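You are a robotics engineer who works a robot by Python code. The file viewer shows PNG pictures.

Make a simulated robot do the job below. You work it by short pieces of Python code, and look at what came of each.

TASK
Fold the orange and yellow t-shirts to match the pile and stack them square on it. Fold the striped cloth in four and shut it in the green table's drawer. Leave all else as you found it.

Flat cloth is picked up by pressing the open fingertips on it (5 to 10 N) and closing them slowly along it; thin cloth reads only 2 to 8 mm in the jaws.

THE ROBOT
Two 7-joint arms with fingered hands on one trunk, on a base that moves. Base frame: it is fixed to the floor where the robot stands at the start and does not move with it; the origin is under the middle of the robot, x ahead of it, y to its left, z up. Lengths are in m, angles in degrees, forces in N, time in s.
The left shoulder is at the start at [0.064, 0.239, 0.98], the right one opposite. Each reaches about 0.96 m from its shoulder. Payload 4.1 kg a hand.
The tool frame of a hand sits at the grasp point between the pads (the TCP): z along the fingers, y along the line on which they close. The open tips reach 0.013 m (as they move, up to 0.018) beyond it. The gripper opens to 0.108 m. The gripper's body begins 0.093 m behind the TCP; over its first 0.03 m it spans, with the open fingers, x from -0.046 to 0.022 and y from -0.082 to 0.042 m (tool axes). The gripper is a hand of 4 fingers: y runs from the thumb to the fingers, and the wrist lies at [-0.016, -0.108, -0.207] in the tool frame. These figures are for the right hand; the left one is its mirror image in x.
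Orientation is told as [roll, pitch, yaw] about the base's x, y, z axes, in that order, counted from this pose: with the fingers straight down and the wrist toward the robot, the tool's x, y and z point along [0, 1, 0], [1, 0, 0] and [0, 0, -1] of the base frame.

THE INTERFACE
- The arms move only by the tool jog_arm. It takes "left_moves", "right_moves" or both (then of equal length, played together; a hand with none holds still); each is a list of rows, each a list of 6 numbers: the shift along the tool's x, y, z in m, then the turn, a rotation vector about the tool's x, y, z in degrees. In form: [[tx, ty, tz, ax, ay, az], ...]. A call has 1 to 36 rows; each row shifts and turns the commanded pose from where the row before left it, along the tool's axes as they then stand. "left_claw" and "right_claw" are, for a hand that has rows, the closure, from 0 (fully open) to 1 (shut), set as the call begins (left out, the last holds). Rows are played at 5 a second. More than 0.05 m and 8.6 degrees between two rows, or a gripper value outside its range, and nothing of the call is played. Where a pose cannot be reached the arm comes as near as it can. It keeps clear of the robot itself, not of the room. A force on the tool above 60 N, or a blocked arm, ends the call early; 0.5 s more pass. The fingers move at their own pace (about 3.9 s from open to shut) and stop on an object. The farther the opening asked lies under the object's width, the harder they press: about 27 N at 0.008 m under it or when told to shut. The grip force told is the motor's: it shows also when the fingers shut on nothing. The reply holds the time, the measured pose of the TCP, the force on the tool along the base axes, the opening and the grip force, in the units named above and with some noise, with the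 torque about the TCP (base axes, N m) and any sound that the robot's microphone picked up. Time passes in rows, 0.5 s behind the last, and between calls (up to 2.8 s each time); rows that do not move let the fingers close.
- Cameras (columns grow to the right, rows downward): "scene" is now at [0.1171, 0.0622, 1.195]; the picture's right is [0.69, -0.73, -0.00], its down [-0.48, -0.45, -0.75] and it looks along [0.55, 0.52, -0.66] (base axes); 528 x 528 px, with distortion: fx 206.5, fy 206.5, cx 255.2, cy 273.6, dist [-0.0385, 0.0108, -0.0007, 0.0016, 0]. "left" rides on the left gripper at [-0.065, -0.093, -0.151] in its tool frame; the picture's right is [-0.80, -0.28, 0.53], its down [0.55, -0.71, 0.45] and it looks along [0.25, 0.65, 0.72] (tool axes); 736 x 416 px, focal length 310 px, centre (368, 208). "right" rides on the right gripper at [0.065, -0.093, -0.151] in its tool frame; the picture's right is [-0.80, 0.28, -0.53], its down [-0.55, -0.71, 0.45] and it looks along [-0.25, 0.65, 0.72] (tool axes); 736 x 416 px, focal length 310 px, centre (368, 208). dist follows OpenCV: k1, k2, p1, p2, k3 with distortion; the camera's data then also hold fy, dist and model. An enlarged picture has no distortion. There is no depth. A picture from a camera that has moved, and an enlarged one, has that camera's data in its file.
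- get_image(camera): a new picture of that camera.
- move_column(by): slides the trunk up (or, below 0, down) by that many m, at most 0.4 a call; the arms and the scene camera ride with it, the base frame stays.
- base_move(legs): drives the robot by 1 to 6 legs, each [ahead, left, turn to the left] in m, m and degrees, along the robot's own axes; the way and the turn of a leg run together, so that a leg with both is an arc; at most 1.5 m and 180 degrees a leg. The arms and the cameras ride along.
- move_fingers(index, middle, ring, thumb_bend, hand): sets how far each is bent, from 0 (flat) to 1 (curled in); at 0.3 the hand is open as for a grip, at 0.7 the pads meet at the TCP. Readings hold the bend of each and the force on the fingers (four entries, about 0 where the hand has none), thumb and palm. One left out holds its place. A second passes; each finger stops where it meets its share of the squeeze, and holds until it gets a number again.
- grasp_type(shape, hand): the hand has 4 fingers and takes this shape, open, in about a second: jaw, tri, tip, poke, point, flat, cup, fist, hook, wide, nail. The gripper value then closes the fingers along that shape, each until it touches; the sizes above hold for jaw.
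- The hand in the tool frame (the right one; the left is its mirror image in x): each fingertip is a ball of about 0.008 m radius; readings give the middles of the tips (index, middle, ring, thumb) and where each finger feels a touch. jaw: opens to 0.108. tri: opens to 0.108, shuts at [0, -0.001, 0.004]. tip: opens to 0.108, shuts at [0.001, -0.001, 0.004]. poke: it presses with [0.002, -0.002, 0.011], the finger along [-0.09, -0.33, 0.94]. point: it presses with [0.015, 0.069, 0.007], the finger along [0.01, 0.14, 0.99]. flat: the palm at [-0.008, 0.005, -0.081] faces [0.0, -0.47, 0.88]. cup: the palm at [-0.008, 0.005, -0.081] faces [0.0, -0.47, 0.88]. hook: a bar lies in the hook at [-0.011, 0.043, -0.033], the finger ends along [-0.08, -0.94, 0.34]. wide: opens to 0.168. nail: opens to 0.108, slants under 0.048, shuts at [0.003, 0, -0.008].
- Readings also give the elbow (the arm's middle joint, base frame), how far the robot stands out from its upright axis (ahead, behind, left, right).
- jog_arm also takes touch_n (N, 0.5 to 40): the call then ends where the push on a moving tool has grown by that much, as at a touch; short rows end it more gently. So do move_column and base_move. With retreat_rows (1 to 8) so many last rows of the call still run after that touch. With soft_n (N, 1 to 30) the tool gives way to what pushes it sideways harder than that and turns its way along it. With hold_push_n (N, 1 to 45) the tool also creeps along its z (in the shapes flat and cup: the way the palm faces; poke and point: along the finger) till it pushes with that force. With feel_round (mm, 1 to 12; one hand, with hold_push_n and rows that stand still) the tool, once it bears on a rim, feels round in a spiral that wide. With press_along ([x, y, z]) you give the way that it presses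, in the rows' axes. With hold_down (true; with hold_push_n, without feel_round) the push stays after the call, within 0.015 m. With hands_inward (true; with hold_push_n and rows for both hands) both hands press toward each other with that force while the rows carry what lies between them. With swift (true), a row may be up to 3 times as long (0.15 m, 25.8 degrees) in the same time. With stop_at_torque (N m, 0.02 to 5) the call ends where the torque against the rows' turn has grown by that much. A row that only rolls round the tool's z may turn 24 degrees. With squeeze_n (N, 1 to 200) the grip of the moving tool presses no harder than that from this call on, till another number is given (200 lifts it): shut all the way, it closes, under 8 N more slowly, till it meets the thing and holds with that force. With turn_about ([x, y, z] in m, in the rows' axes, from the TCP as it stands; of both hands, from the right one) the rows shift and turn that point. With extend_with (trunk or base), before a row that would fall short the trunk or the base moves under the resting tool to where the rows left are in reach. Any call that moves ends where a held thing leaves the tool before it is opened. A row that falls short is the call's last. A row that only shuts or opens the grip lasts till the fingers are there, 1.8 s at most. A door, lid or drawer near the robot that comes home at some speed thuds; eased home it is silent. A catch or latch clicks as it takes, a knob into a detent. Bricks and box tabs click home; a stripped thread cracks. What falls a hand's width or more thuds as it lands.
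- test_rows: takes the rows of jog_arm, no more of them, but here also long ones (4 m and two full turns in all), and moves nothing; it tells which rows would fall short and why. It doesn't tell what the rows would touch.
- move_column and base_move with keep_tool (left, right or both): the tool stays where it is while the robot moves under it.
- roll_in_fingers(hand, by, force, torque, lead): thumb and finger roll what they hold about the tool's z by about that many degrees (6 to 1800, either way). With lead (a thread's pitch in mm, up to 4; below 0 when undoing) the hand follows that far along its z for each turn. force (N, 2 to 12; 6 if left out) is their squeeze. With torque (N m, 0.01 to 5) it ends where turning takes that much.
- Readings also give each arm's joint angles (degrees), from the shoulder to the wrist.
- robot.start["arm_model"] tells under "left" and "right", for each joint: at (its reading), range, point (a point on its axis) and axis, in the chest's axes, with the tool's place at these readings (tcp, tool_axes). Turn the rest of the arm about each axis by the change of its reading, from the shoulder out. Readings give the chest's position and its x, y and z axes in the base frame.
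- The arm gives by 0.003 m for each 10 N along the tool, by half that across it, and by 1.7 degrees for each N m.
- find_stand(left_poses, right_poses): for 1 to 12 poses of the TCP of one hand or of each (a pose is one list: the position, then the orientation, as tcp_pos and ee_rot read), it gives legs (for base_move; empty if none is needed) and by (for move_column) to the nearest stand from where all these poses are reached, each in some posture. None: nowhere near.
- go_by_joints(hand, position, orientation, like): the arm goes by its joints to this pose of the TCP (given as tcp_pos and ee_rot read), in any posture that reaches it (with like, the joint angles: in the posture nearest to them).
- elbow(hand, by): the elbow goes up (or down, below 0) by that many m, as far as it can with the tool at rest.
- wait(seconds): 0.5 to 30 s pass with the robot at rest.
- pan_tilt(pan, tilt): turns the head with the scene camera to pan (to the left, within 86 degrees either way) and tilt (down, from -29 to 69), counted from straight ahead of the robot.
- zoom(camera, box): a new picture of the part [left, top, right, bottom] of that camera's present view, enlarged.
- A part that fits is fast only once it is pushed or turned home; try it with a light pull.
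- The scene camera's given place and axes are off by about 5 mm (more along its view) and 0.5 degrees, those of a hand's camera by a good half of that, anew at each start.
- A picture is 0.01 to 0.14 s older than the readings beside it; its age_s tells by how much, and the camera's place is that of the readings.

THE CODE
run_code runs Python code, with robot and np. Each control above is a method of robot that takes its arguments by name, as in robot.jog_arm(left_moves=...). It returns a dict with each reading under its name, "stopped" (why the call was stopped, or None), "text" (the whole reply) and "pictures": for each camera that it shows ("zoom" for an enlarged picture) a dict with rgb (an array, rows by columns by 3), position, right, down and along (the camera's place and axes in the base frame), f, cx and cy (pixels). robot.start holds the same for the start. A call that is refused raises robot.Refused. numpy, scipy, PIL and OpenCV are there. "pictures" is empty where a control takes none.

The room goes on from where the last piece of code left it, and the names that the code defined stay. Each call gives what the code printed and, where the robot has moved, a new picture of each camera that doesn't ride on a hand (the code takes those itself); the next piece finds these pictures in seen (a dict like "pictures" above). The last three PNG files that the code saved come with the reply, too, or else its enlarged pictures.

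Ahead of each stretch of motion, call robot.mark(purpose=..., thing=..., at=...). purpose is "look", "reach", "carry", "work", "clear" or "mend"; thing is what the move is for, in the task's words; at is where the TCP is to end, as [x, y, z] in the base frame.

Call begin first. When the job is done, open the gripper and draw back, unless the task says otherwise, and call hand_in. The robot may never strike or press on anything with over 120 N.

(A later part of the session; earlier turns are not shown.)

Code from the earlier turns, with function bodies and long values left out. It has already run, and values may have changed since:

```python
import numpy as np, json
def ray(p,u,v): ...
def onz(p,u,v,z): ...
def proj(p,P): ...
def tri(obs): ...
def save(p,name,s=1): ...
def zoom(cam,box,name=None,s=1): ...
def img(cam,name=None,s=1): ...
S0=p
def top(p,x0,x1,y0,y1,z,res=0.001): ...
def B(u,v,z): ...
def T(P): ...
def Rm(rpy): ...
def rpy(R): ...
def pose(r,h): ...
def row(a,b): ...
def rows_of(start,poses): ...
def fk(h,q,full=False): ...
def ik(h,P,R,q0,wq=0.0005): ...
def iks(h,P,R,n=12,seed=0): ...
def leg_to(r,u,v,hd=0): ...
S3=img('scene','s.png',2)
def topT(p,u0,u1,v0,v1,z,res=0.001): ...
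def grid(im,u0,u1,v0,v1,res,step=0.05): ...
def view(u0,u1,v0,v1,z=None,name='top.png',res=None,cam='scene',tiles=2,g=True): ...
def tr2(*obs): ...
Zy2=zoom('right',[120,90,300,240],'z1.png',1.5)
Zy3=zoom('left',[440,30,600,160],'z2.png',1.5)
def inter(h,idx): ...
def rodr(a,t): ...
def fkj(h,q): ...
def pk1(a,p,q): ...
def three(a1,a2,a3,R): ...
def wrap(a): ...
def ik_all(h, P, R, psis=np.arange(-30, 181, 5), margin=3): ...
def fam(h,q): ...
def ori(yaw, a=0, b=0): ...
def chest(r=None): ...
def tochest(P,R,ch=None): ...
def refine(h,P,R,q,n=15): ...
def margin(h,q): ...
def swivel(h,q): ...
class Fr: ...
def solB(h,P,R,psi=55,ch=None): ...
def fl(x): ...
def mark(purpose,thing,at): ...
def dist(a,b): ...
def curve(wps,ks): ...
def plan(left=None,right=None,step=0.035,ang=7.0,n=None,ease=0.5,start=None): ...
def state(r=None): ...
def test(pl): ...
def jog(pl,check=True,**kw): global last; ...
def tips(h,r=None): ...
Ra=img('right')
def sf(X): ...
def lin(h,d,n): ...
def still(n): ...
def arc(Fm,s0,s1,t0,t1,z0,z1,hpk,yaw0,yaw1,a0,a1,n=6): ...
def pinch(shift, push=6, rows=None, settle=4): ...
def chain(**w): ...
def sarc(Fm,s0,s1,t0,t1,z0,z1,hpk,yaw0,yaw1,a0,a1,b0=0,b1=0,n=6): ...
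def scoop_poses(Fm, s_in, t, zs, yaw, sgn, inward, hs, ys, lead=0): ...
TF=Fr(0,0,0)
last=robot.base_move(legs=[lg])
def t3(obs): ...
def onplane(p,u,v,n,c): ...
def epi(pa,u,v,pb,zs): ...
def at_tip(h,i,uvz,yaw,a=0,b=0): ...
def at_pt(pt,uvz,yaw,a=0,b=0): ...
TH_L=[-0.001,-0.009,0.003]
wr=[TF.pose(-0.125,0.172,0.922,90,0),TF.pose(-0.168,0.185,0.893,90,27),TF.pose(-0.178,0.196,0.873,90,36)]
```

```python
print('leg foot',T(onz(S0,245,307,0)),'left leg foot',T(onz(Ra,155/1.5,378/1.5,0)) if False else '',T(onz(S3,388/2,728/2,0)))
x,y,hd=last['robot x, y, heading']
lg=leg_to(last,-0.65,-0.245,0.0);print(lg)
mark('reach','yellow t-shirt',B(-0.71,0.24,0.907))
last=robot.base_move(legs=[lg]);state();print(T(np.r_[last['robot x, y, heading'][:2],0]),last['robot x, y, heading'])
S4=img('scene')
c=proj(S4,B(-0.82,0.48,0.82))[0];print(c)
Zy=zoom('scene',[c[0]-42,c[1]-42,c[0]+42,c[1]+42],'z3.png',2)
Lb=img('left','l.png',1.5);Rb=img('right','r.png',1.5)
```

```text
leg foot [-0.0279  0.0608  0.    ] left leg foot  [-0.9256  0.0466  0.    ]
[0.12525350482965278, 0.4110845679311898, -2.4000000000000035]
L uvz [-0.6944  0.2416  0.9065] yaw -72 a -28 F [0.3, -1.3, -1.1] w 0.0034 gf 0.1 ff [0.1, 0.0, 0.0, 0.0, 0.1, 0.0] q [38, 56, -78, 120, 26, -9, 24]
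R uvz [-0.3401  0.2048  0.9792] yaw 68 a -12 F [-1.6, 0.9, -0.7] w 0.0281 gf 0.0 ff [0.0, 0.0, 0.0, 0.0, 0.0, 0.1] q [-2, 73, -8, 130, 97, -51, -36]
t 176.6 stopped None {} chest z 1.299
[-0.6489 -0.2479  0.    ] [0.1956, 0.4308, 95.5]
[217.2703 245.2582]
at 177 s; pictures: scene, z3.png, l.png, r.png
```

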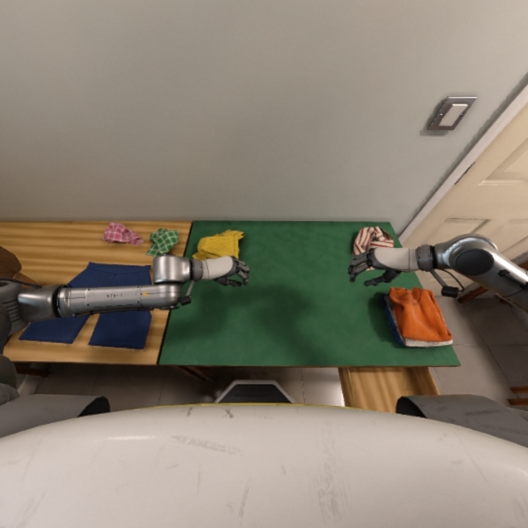

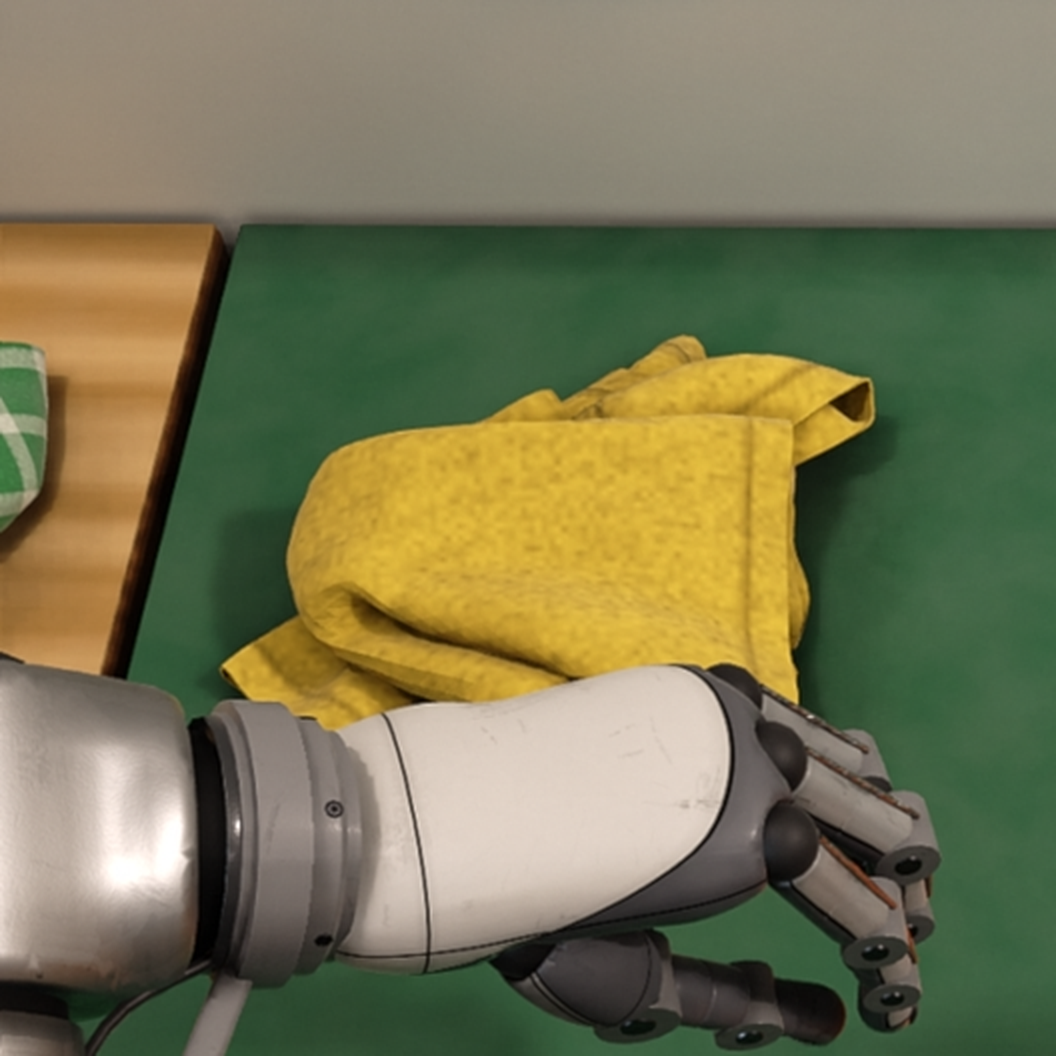

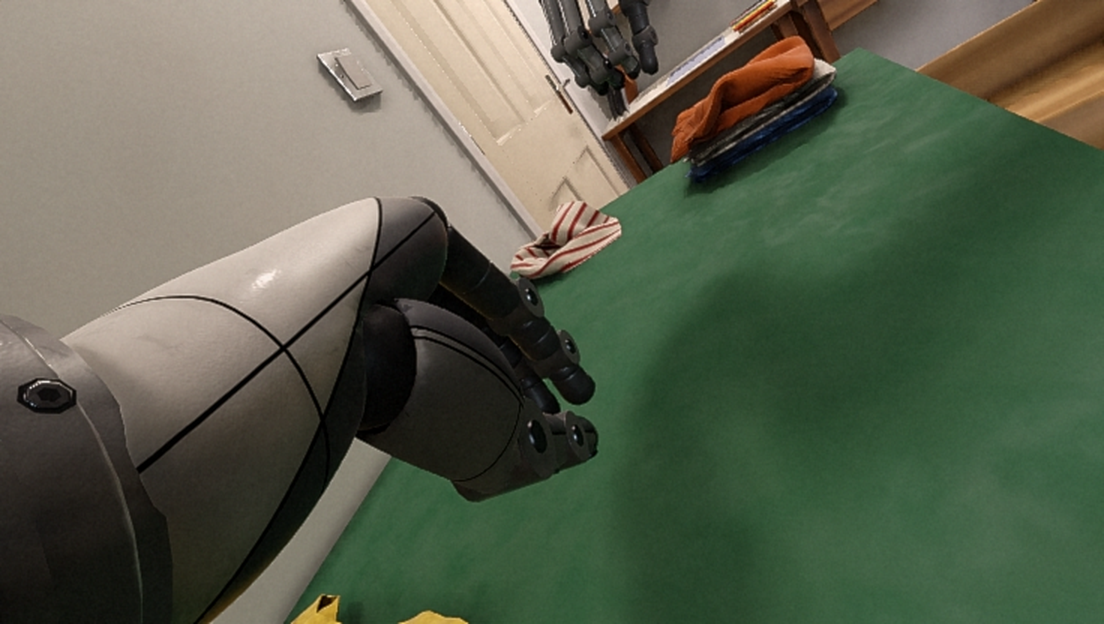

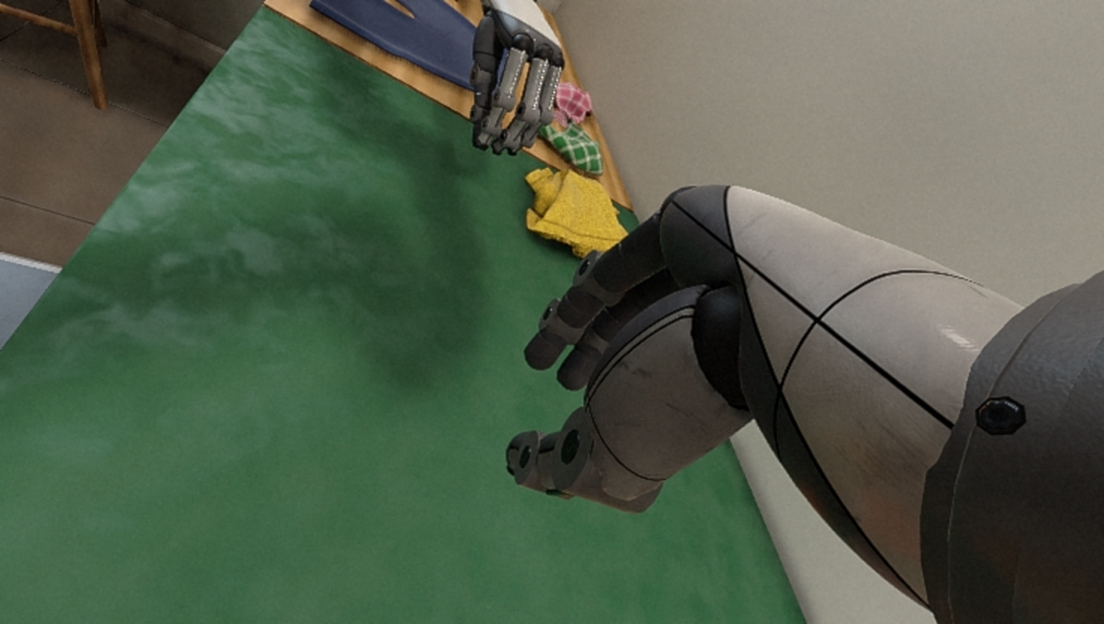

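```python
print('A',t3([(Zy2,799/1.5,303/1.5),(Zy3,603/1.5,102/1.5),(Zy,793/2,421/2)]))
print('A stitch',t3([(Zy2,778/1.5,285/1.5),(Zy3,562/1.5,118/1.5),(Zy,752/2,417/2)]))
print('B',t3([(Zy2,457/1.5,466/1.5),(Zy3,663/1.5,446/1.5)]))
print('curl',t3([(Zy2,580/1.5,520/1.5),(Zy3,785/1.5,312/1.5)]),t3([(Zy2,575/1.5,557/1.5),(Zy3,830/1.5,355/1.5)]))
print('far cuff',t3([(Zy2,873/1.5,310/1.5),(Zy3,604/1.5,57/1.5),(Zy,871/2,379/2)]))
print('near cuff',t3([(Zy2,251/1.5,173/1.5),(Zy3,277/1.5,553/1.5),(Zy,221/2,667/2)]),t3([(Zy2,289/1.5,347/1.5),(Zy3,475/1.5,553/1.5)]))
print('collar',t3([(Zy2,778/1.5,197/1.5),(Zy3,430/1.5,146/1.5),(Zy,688/2,337/2)]))
print('hump',t3([(Zy2,375/1.5,190/1.5),(Zy3,360/1.5,425/1.5),(Zy,340/2,595/2)]))
Zr=zoom('right',[335,95,435,185],'z1.png',1.5)
c=proj(S4,B(-0.77,0.55,0.83))[0]
Zy4=zoom('scene',[c[0]-20,c[1]-20,c[0]+20,c[1]+20],'z3.png',2)
```

```text
A (array([-0.7254,  0.5095,  0.8427]), array([0.0052, 0.0071, 0.0054]))
A stitch (array([-0.7388,  0.5127,  0.8424]), array([0.0053, 0.0049, 0.0061]))
B (array([-0.7838,  0.3836,  0.7916]), array([0.0029, 0.0029]))
curl (array([-0.7332,  0.3838,  0.8157]), array([0., 0.])) (array([-0.7265,  0.376 ,  0.7958]), array([0.003, 0.003]))
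far cuff (array([-0.7011,  0.5499,  0.8238]), array([0.0042, 0.0044, 0.0047]))
near cuff (array([-0.9184,  0.4328,  0.8045]), array([0.0053, 0.0048, 0.0066])) (array([-0.8574,  0.3865,  0.7931]), array([0.0033, 0.0033]))
collar (array([-0.7686,  0.5729,  0.8213]), array([0.0049, 0.0061, 0.0055]))
hump (array([-0.8699,  0.4342,  0.841 ]), array([0.006 , 0.0058, 0.0066]))
at 177 s; pictures: z1.png, z3.png
```

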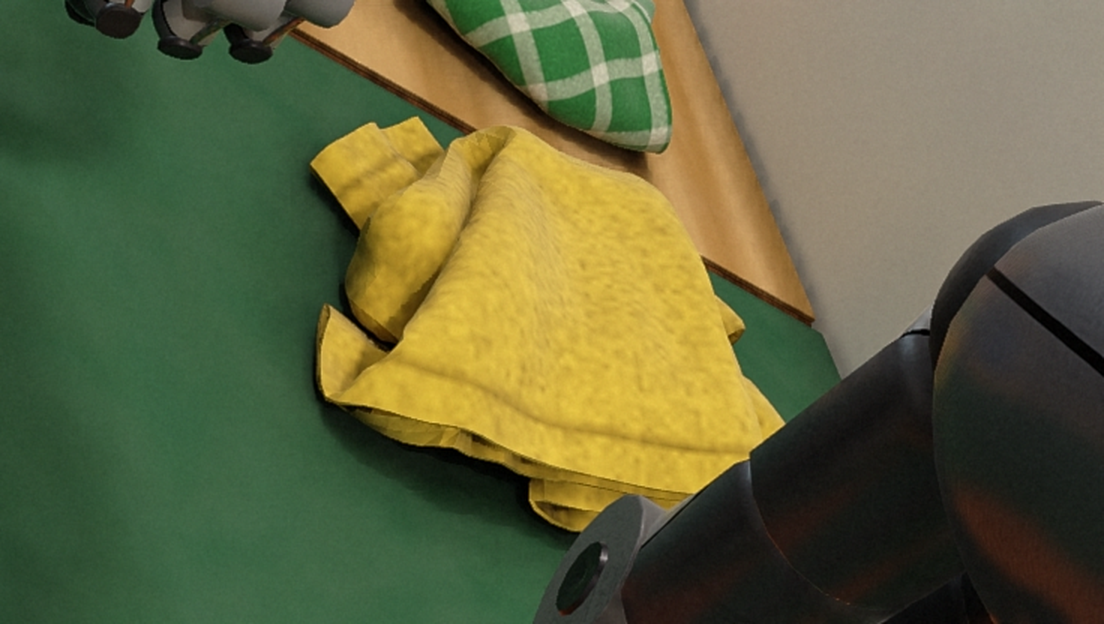

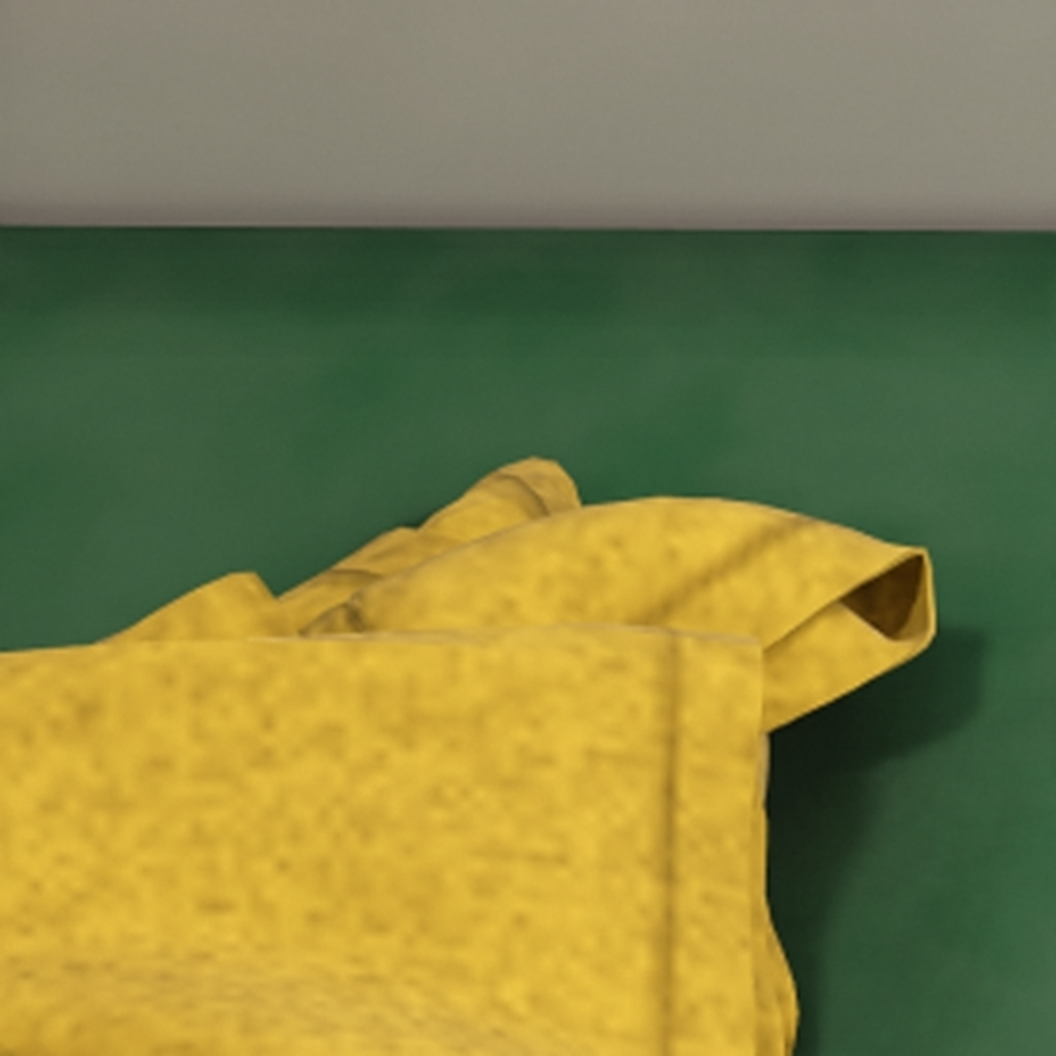

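```python
pa=TF.pose(-0.675,0.475,0.885,62,-28);pb=TF.pose(-0.785,0.345,0.865,-35,0)
wl=[TF.pose(-0.76,0.29,0.90,-52,-14),pb];wr=[TF.pose(-0.52,0.36,0.95,65,-20),pa]
if chain(left=wl+[TF.pose(-0.775,0.385,0.814,-35,0)],right=wr+[TF.pose(-0.735,0.497,0.845,62,-30)]):
    mark('reach','yellow t-shirt',pa)
    jog(plan(left=wl,right=wr,step=0.035),left_claw=0.72,right_claw=0.68)
    Lb=img('left','l.png',1.5);Rb=img('right','r.png',1.5)
    Zr=zoom('right',[200,130,460,400],'z1.png',1.5)
```

```text
3 rows: ok
15 rows: ok
L uvz [-0.7849  0.3458  0.8652] yaw -35 a -0 F [1.6, -0.5, -0.8] w 0.029 gf 0.0 ff [0.1, 0.0, 0.1, 0.1, 0.0, 0.0] q [41, 50, -69, 112, 30, -51, 45]
R uvz [-0.6755  0.4752  0.8853] yaw 62 a -28 F [-0.4, 1.3, 0.1] w 0.0329 gf 0.0 ff [0.0, 0.1, 0.0, 0.0, 0.1, 0.0] q [39, 21, -39, 81, 70, -37, -33]
t 180.6 stopped None {"left joints allow a turn about the tool's z of": [210.0, -90.0], "right joints allow a turn about the tool's z of": [60.0, -70.0]} chest z 1.299
at 181 s; pictures: scene, l.png, r.png, z1.png
```

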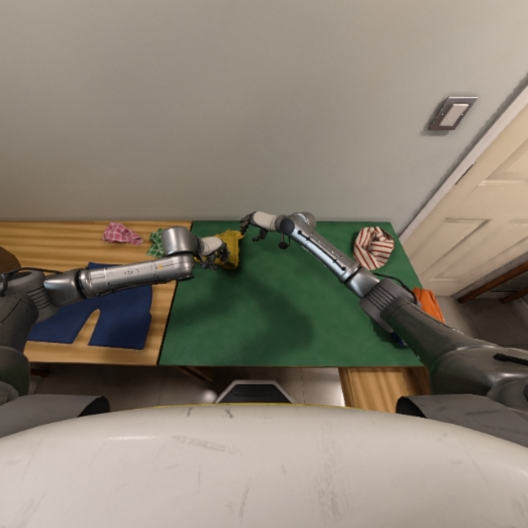

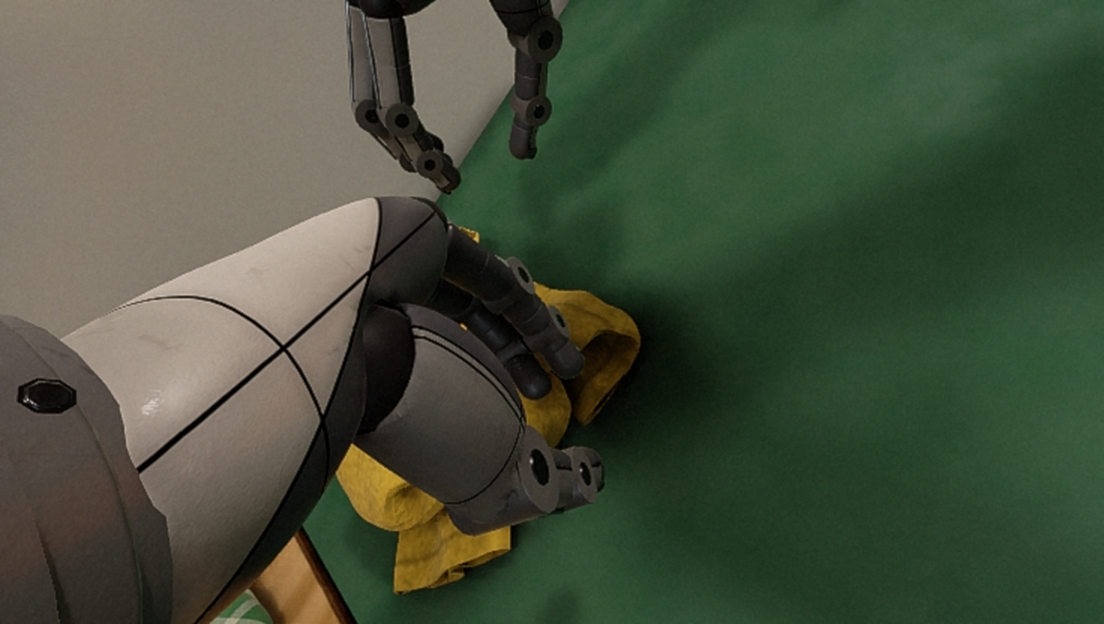

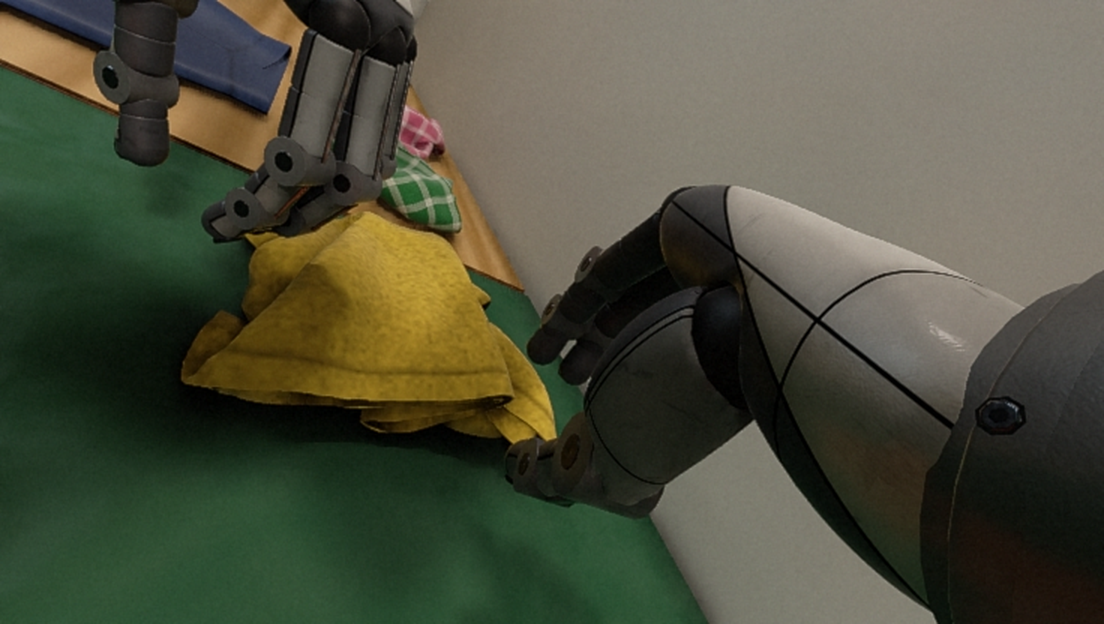

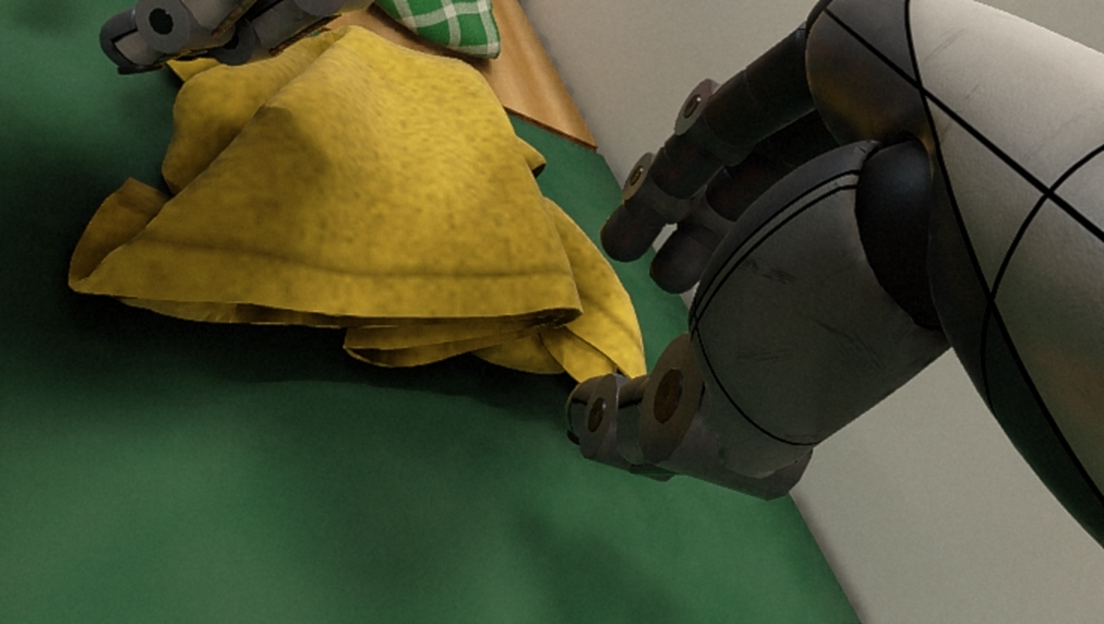

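```python
Zr2=zoom('right',[225,235,365,315],'z1.png',1.5)
Zr3=zoom('right',[110,195,250,285],'z2.png',1.5)
Zl=zoom('left',[340,180,450,300],'z3.png',1.5)
```

```text
at 181 s; pictures: z1.png, z2.png, z3.png
```

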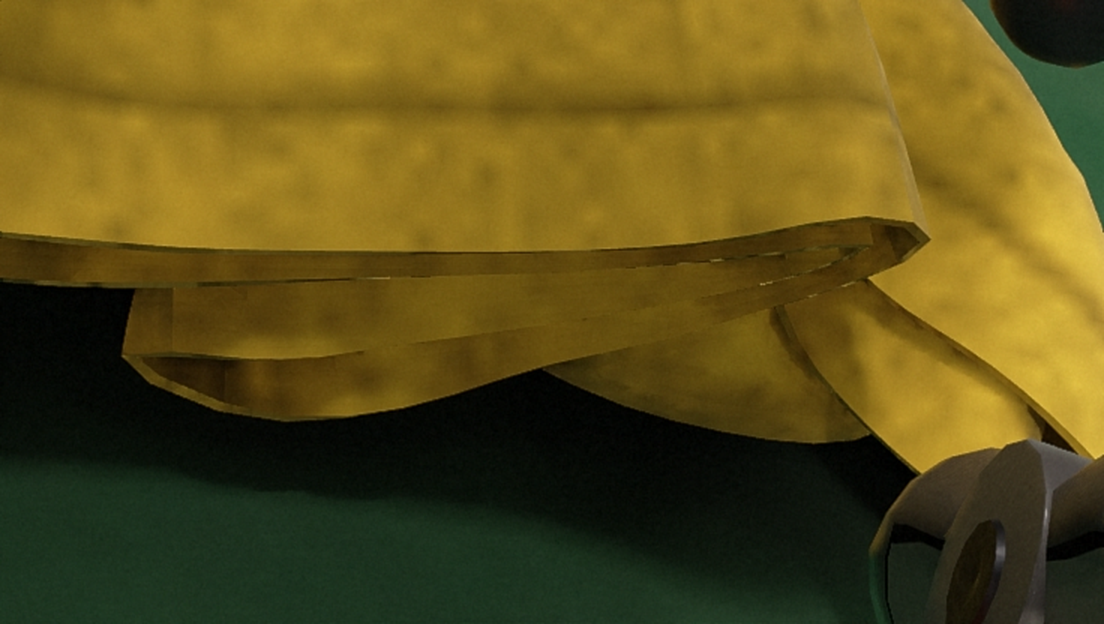

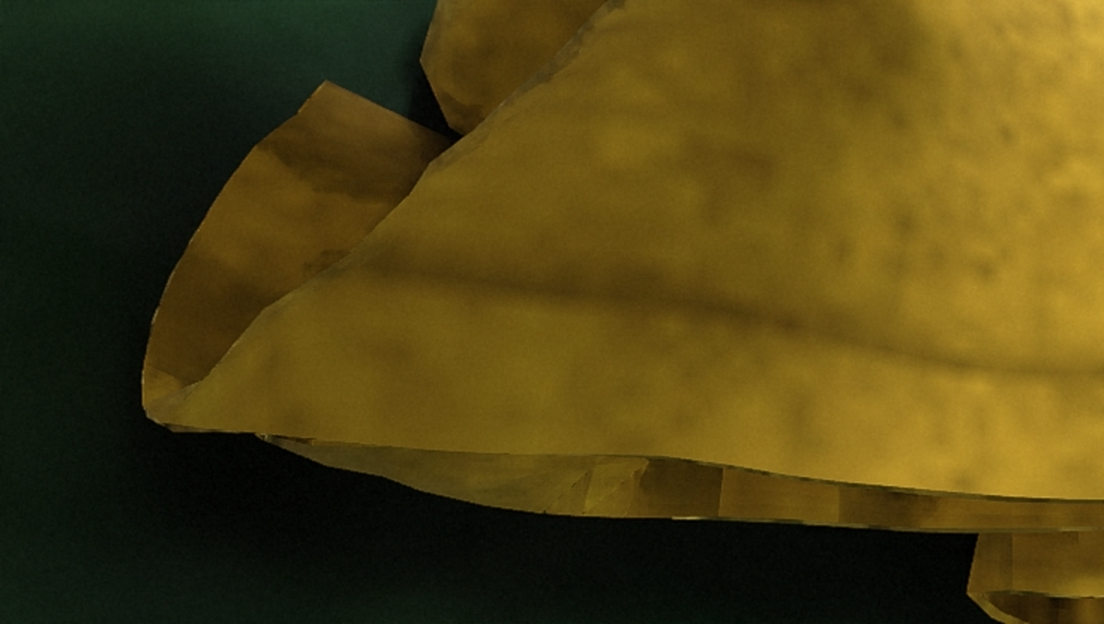

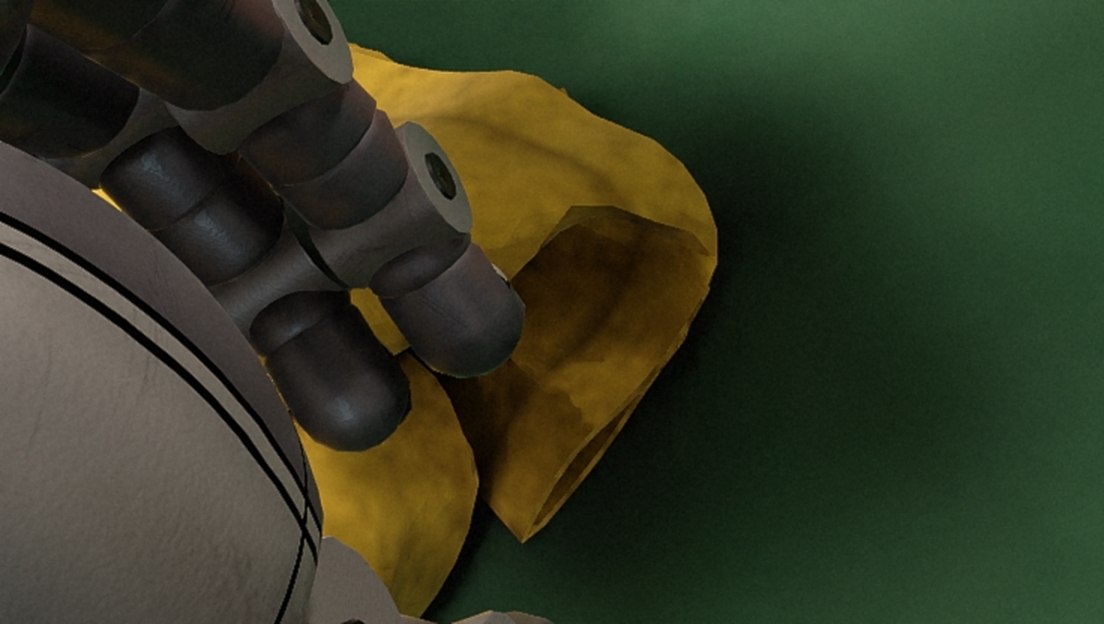

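```python
print('B',t3([(Zl,524/1.5,542/1.5),(Zr3,326/1.5,81/1.5)]))
print([T(onz(Zl,u/1.5,v/1.5,0.803)).round(3) for u,v in [(524,542),(620,425),(695,315),(485,495),(478,470)]])
print('C',t3([(Zr2,124/1.5,355/1.5),(Zr,530/1.5,478/1.5),(Zy2,692/1.5,448/1.5)]))
print('A',t3([(Zr2,928/1.5,238/1.5),(Zy,793/2,421/2)]))
print('curl top',t3([(Zl,712/1.5,255/1.5),(Zr3,185/1.5,390/1.5)]))
```

```text
B (array([-0.7875,  0.3768,  0.8006]), array([0.0032, 0.0032]))
[array([-0.787,  0.372,  0.803]), array([-0.764,  0.366,  0.803]), array([-0.744,  0.364,  0.803]), array([-0.783,  0.382,  0.803]), array([-0.78 ,  0.386,  0.803])]
C (array([-0.6966,  0.446 ,  0.8293]), array([0.0193, 0.0431, 0.0255]))
A (array([-0.731 ,  0.5175,  0.8385]), array([0.0006, 0.0006]))
curl top (array([-0.7353,  0.3694,  0.8051]), array([0.004, 0.004]))
at 181 s; pictures: none, as the robot has not moved
```

```python
import inspect
state()
p=img('scene','s.png',2)
pl_=img('left','l.png',1.5)
pr_=img('right','r.png',1.5)
```

```text
L uvz [-0.7849  0.3458  0.8652] yaw -35 a -0 F [1.6, -0.5, -0.8] w 0.029 gf 0.0 ff [0.1, 0.0, 0.1, 0.1, 0.0, 0.0] q [41, 50, -69, 112, 30, -51, 45]
R uvz [-0.6755  0.4752  0.8853] yaw 62 a -28 F [-0.4, 1.3, 0.1] w 0.0329 gf 0.0 ff [0.0, 0.1, 0.0, 0.0, 0.1, 0.0] q [39, 21, -39, 81, 70, -37, -33]
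t 180.6 stopped None {"left joints allow a turn about the tool's z of": [210.0, -90.0], "right joints allow a turn about the tool's z of": [60.0, -70.0]} chest z 1.299
at 181 s; pictures: s.png, l.png, r.png
```

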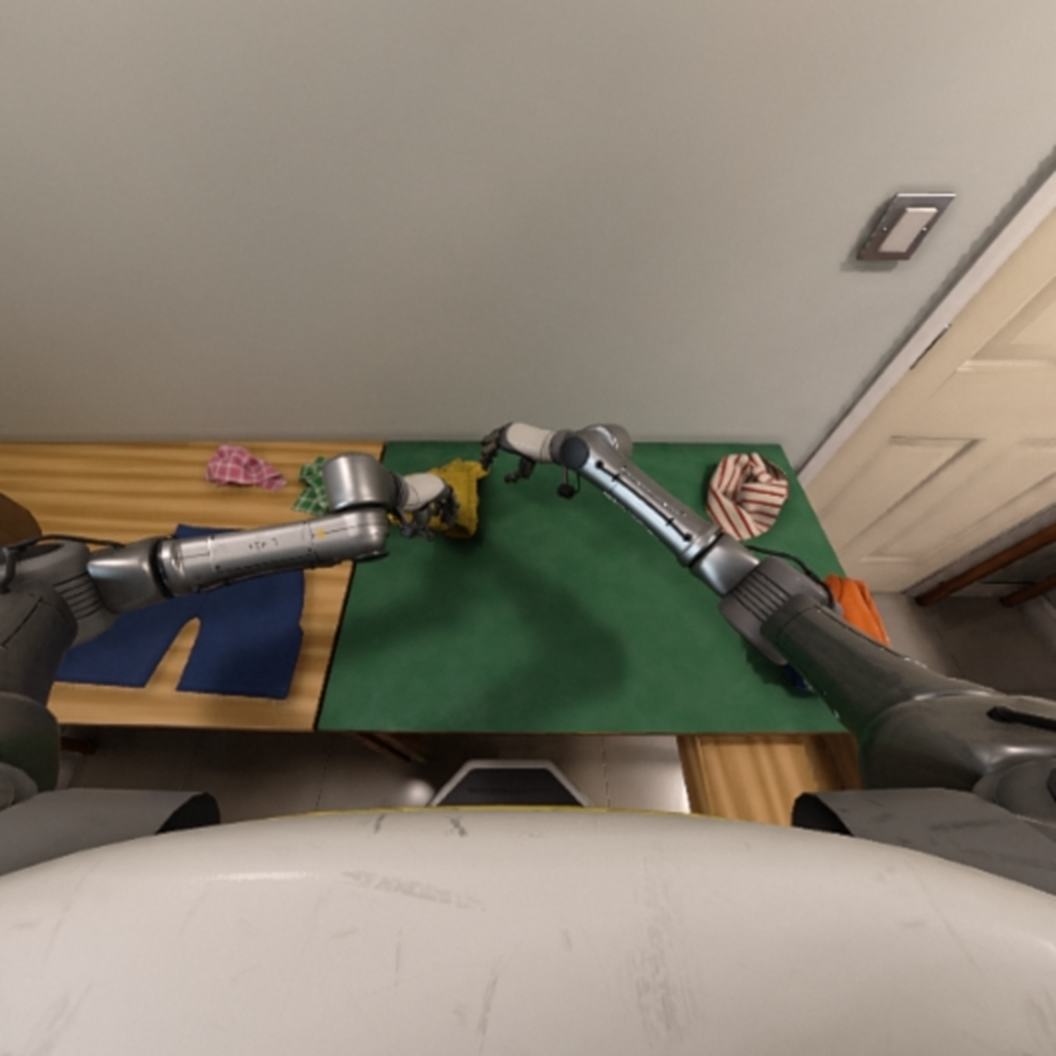

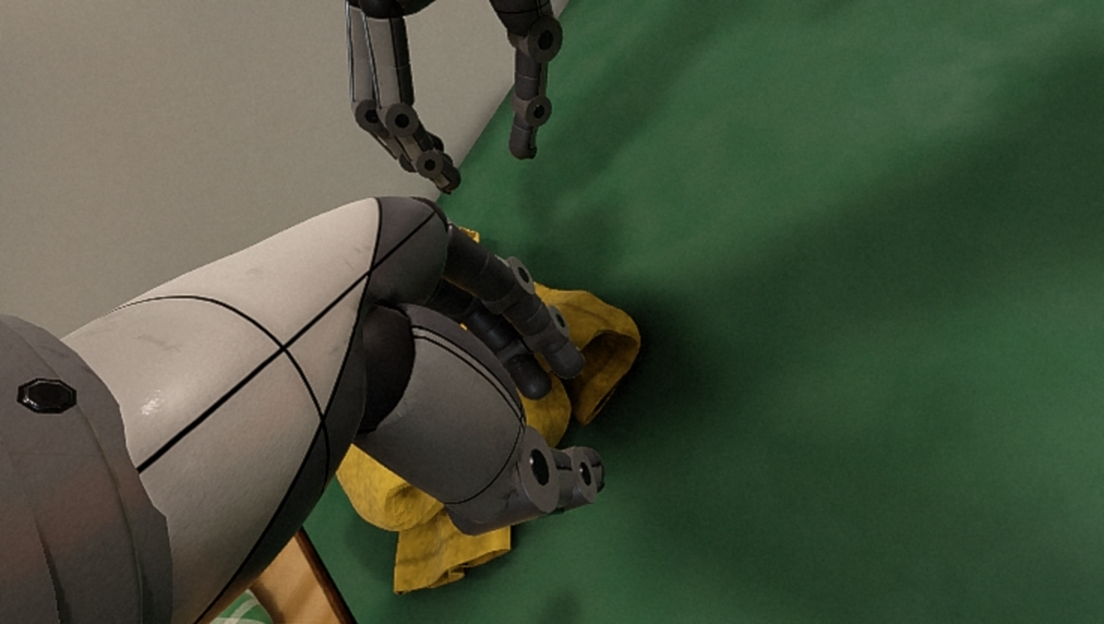

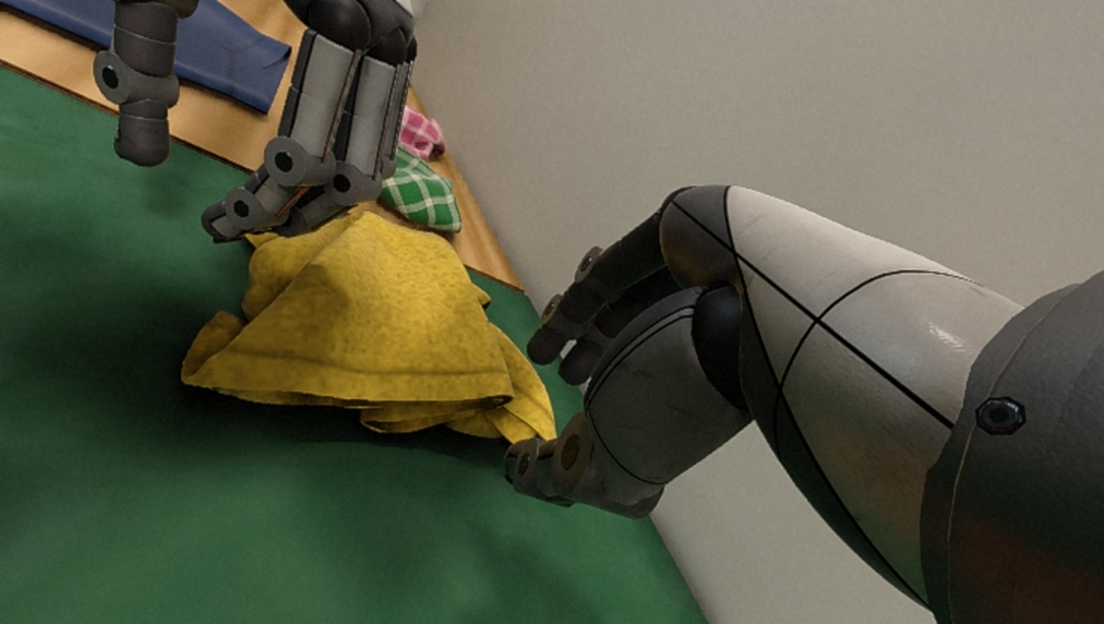

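```python
print(tips('left').round(4)); print(last['left_fingertips'])
p=img('scene'); c=proj(p,[B(-0.79,0.42,0.81)])[0]; print(c)
zs=zoom('scene',[c[0]-35,c[1]-35,c[0]+35,c[1]+35],'s.png',2)
zl=zoom('left',[250,130,450,400],'l.png',1.5)
zr=zoom('right',[100,120,400,320],'r.png',1.5)
for z_,s in ((zs,2),(zl,1.5),(zr,1.5)):
    print((proj(z_,[B(-0.787,0.374,0.801),B(-0.764,0.366,0.801),B(-0.744,0.364,0.801),B(-0.731,0.5175,0.839),B(-0.725,0.45,0.81)])*s).round())
```

```text
[[-0.7649  0.3597  0.8617]
 [-0.7804  0.3692  0.8612]
 [-0.7942  0.3802  0.8652]
 [-0.7994  0.327   0.8617]]
[[-0.0083, 0.0229, 0.0036], [0.0098, 0.0217, 0.004], [0.0274, 0.0228, -0.0001], [0.0011, -0.0237, 0.0035]]
[223.233  257.6714]
[[535. 692.]
 [616. 716.]
 [689. 723.]
 [756. 213.]
 [772. 458.]]
[[641. 356.]
 [690. 307.]
 [721. 258.]
 [430.  90.]
 [569. 143.]]
[[202. 271.]
 [141. 328.]
 [110. 393.]
 [842. 453.]
 [561. 503.]]
at 181 s; pictures: s.png, l.png, r.png
```

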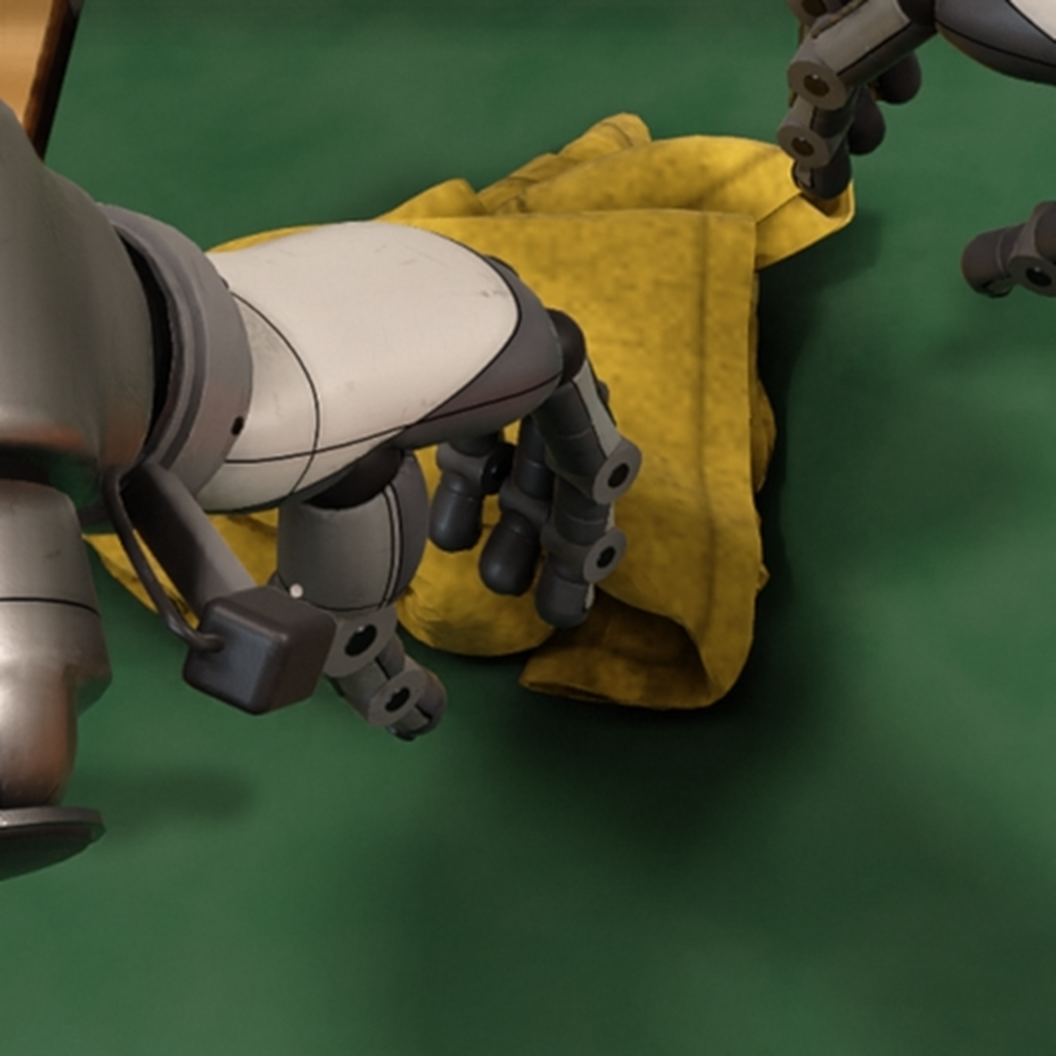

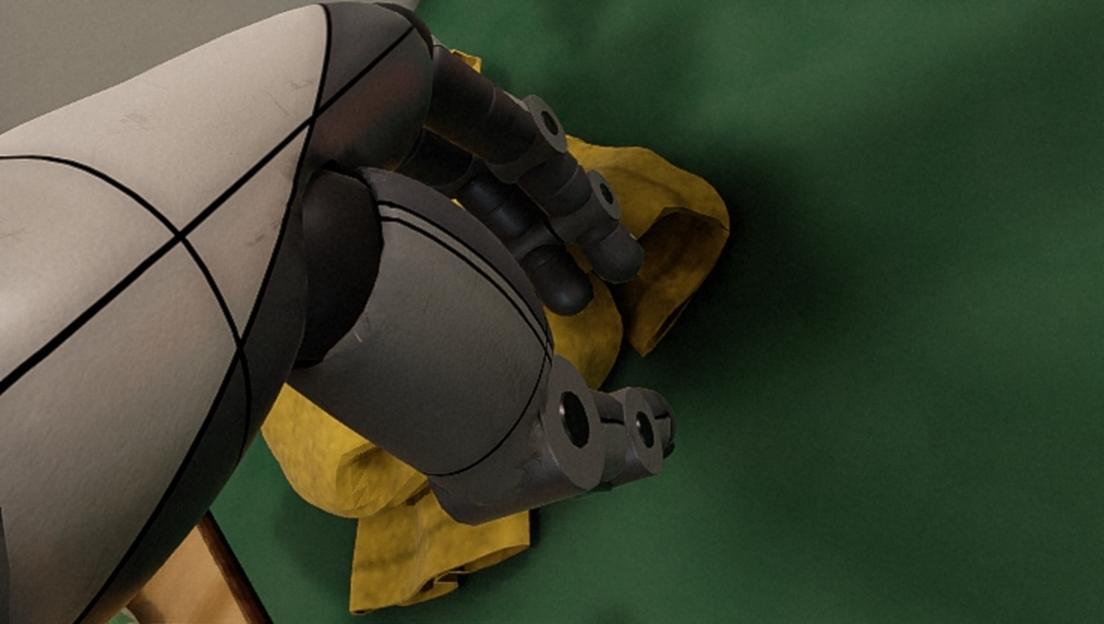

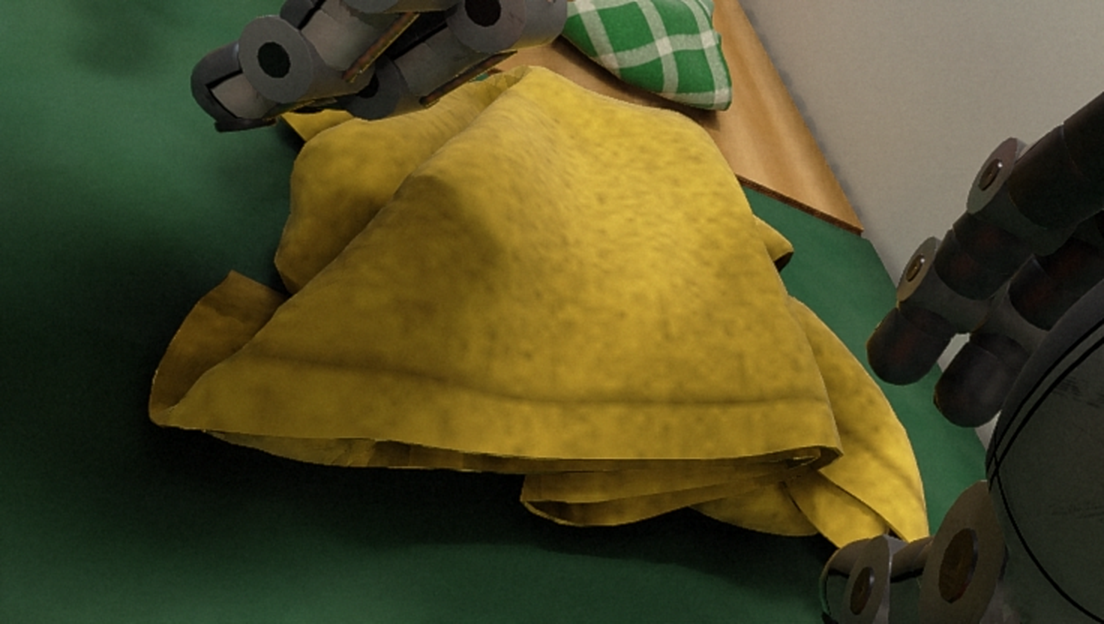

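```python
print('B',t3([(zs,521/2,684/2),(zl,644/1.5,356/1.5),(zr,232/1.5,271/1.5)]))
print('B l,r',t3([(zl,644/1.5,356/1.5),(zr,232/1.5,271/1.5)]))
print('B s,r',t3([(zs,521/2,684/2),(zr,232/1.5,271/1.5)]))
print('B s,l',t3([(zs,521/2,684/2),(zl,644/1.5,356/1.5)]))
print('curl',t3([(zs,715/2,703/2),(zl,728/1.5,228/1.5),(zr,153/1.5,420/1.5)]))
for nm,(x,y) in dict(side=(550,635),side2=(595,595),roll=(490,655),hem=(620,705)).items():
    print(nm,[T(onz(zs,x/2,y/2,z)).round(3) for z in (0.801,0.81,0.82)])
for nm,(x,y) in dict(side=(625,330),side2=(612,300),hem=(690,310),roll=(620,330)).items():
    print('L',nm,[T(onz(zl,x/1.5,y/1.5,z)).round(3) for z in (0.801,0.81,0.82)])
for nm,(x,y) in dict(B=(232,271),side=(285,298),roll=(277,262),hem=(175,340),C=(522,490),C2=(570,525)).items():
    print('R',nm,[T(onz(zr,x/1.5,y/1.5,z)).round(3) for z in (0.801,0.81,0.82)])
zl2=zoom('left',[340,230,440,300],'l.png',1.5)
zr2=zoom('right',[110,180,210,260],'r.png',1.5)
```

```text
B (array([-0.789 ,  0.3771,  0.7999]), array([0.0022, 0.004 , 0.0029]))
B l,r (array([-0.7873,  0.3768,  0.8006]), array([0.0032, 0.0032]))
B s,r (array([-0.7919,  0.3794,  0.7986]), array([0.0009, 0.0009]))
B s,l (array([-0.7861,  0.3573,  0.8266]), array([0.0009, 0.0009]))
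curl (array([-0.7354,  0.3688,  0.8034]), array([0.0016, 0.0032, 0.0025]))
side [array([-0.785,  0.393,  0.801]), array([-0.783,  0.387,  0.81 ]), array([-0.781,  0.379,  0.82 ])]
side2 [array([-0.773,  0.407,  0.801]), array([-0.772,  0.401,  0.81 ]), array([-0.77 ,  0.393,  0.82 ])]
roll [array([-0.801,  0.386,  0.801]), array([-0.799,  0.38 ,  0.81 ]), array([-0.796,  0.373,  0.82 ])]
hem [array([-0.763,  0.37 ,  0.801]), array([-0.762,  0.363,  0.81 ]), array([-0.76 ,  0.356,  0.82 ])]
L side [array([-0.782,  0.385,  0.801]), array([-0.782,  0.379,  0.81 ]), array([-0.782,  0.372,  0.82 ])]
L side2 [array([-0.774,  0.397,  0.801]), array([-0.775,  0.39 ,  0.81 ]), array([-0.775,  0.382,  0.82 ])]
L hem [array([-0.765,  0.365,  0.801]), array([-0.766,  0.36 ,  0.81 ]), array([-0.767,  0.354,  0.82 ])]
L roll [array([-0.783,  0.387,  0.801]), array([-0.783,  0.381,  0.81 ]), array([-0.783,  0.373,  0.82 ])]
R B [array([-0.79 ,  0.38 ,  0.801]), array([-0.778,  0.378,  0.81 ]), array([-0.766,  0.376,  0.82 ])]
R side [array([-0.785,  0.391,  0.801]), array([-0.774,  0.389,  0.81 ]), array([-0.761,  0.386,  0.82 ])]
R roll [array([-0.798,  0.389,  0.801]), array([-0.786,  0.386,  0.81 ]), array([-0.773,  0.384,  0.82 ])]
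R hem [array([-0.762,  0.372,  0.801]), array([-0.753,  0.371,  0.81 ]), array([-0.741,  0.369,  0.82 ])]
R C [array([-0.736,  0.446,  0.801]), array([-0.727,  0.441,  0.81 ]), array([-0.718,  0.435,  0.82 ])]
R C2 [array([-0.727,  0.457,  0.801]), array([-0.719,  0.451,  0.81 ]), array([-0.71 ,  0.445,  0.82 ])]
at 181 s; pictures: l.png, r.png
```

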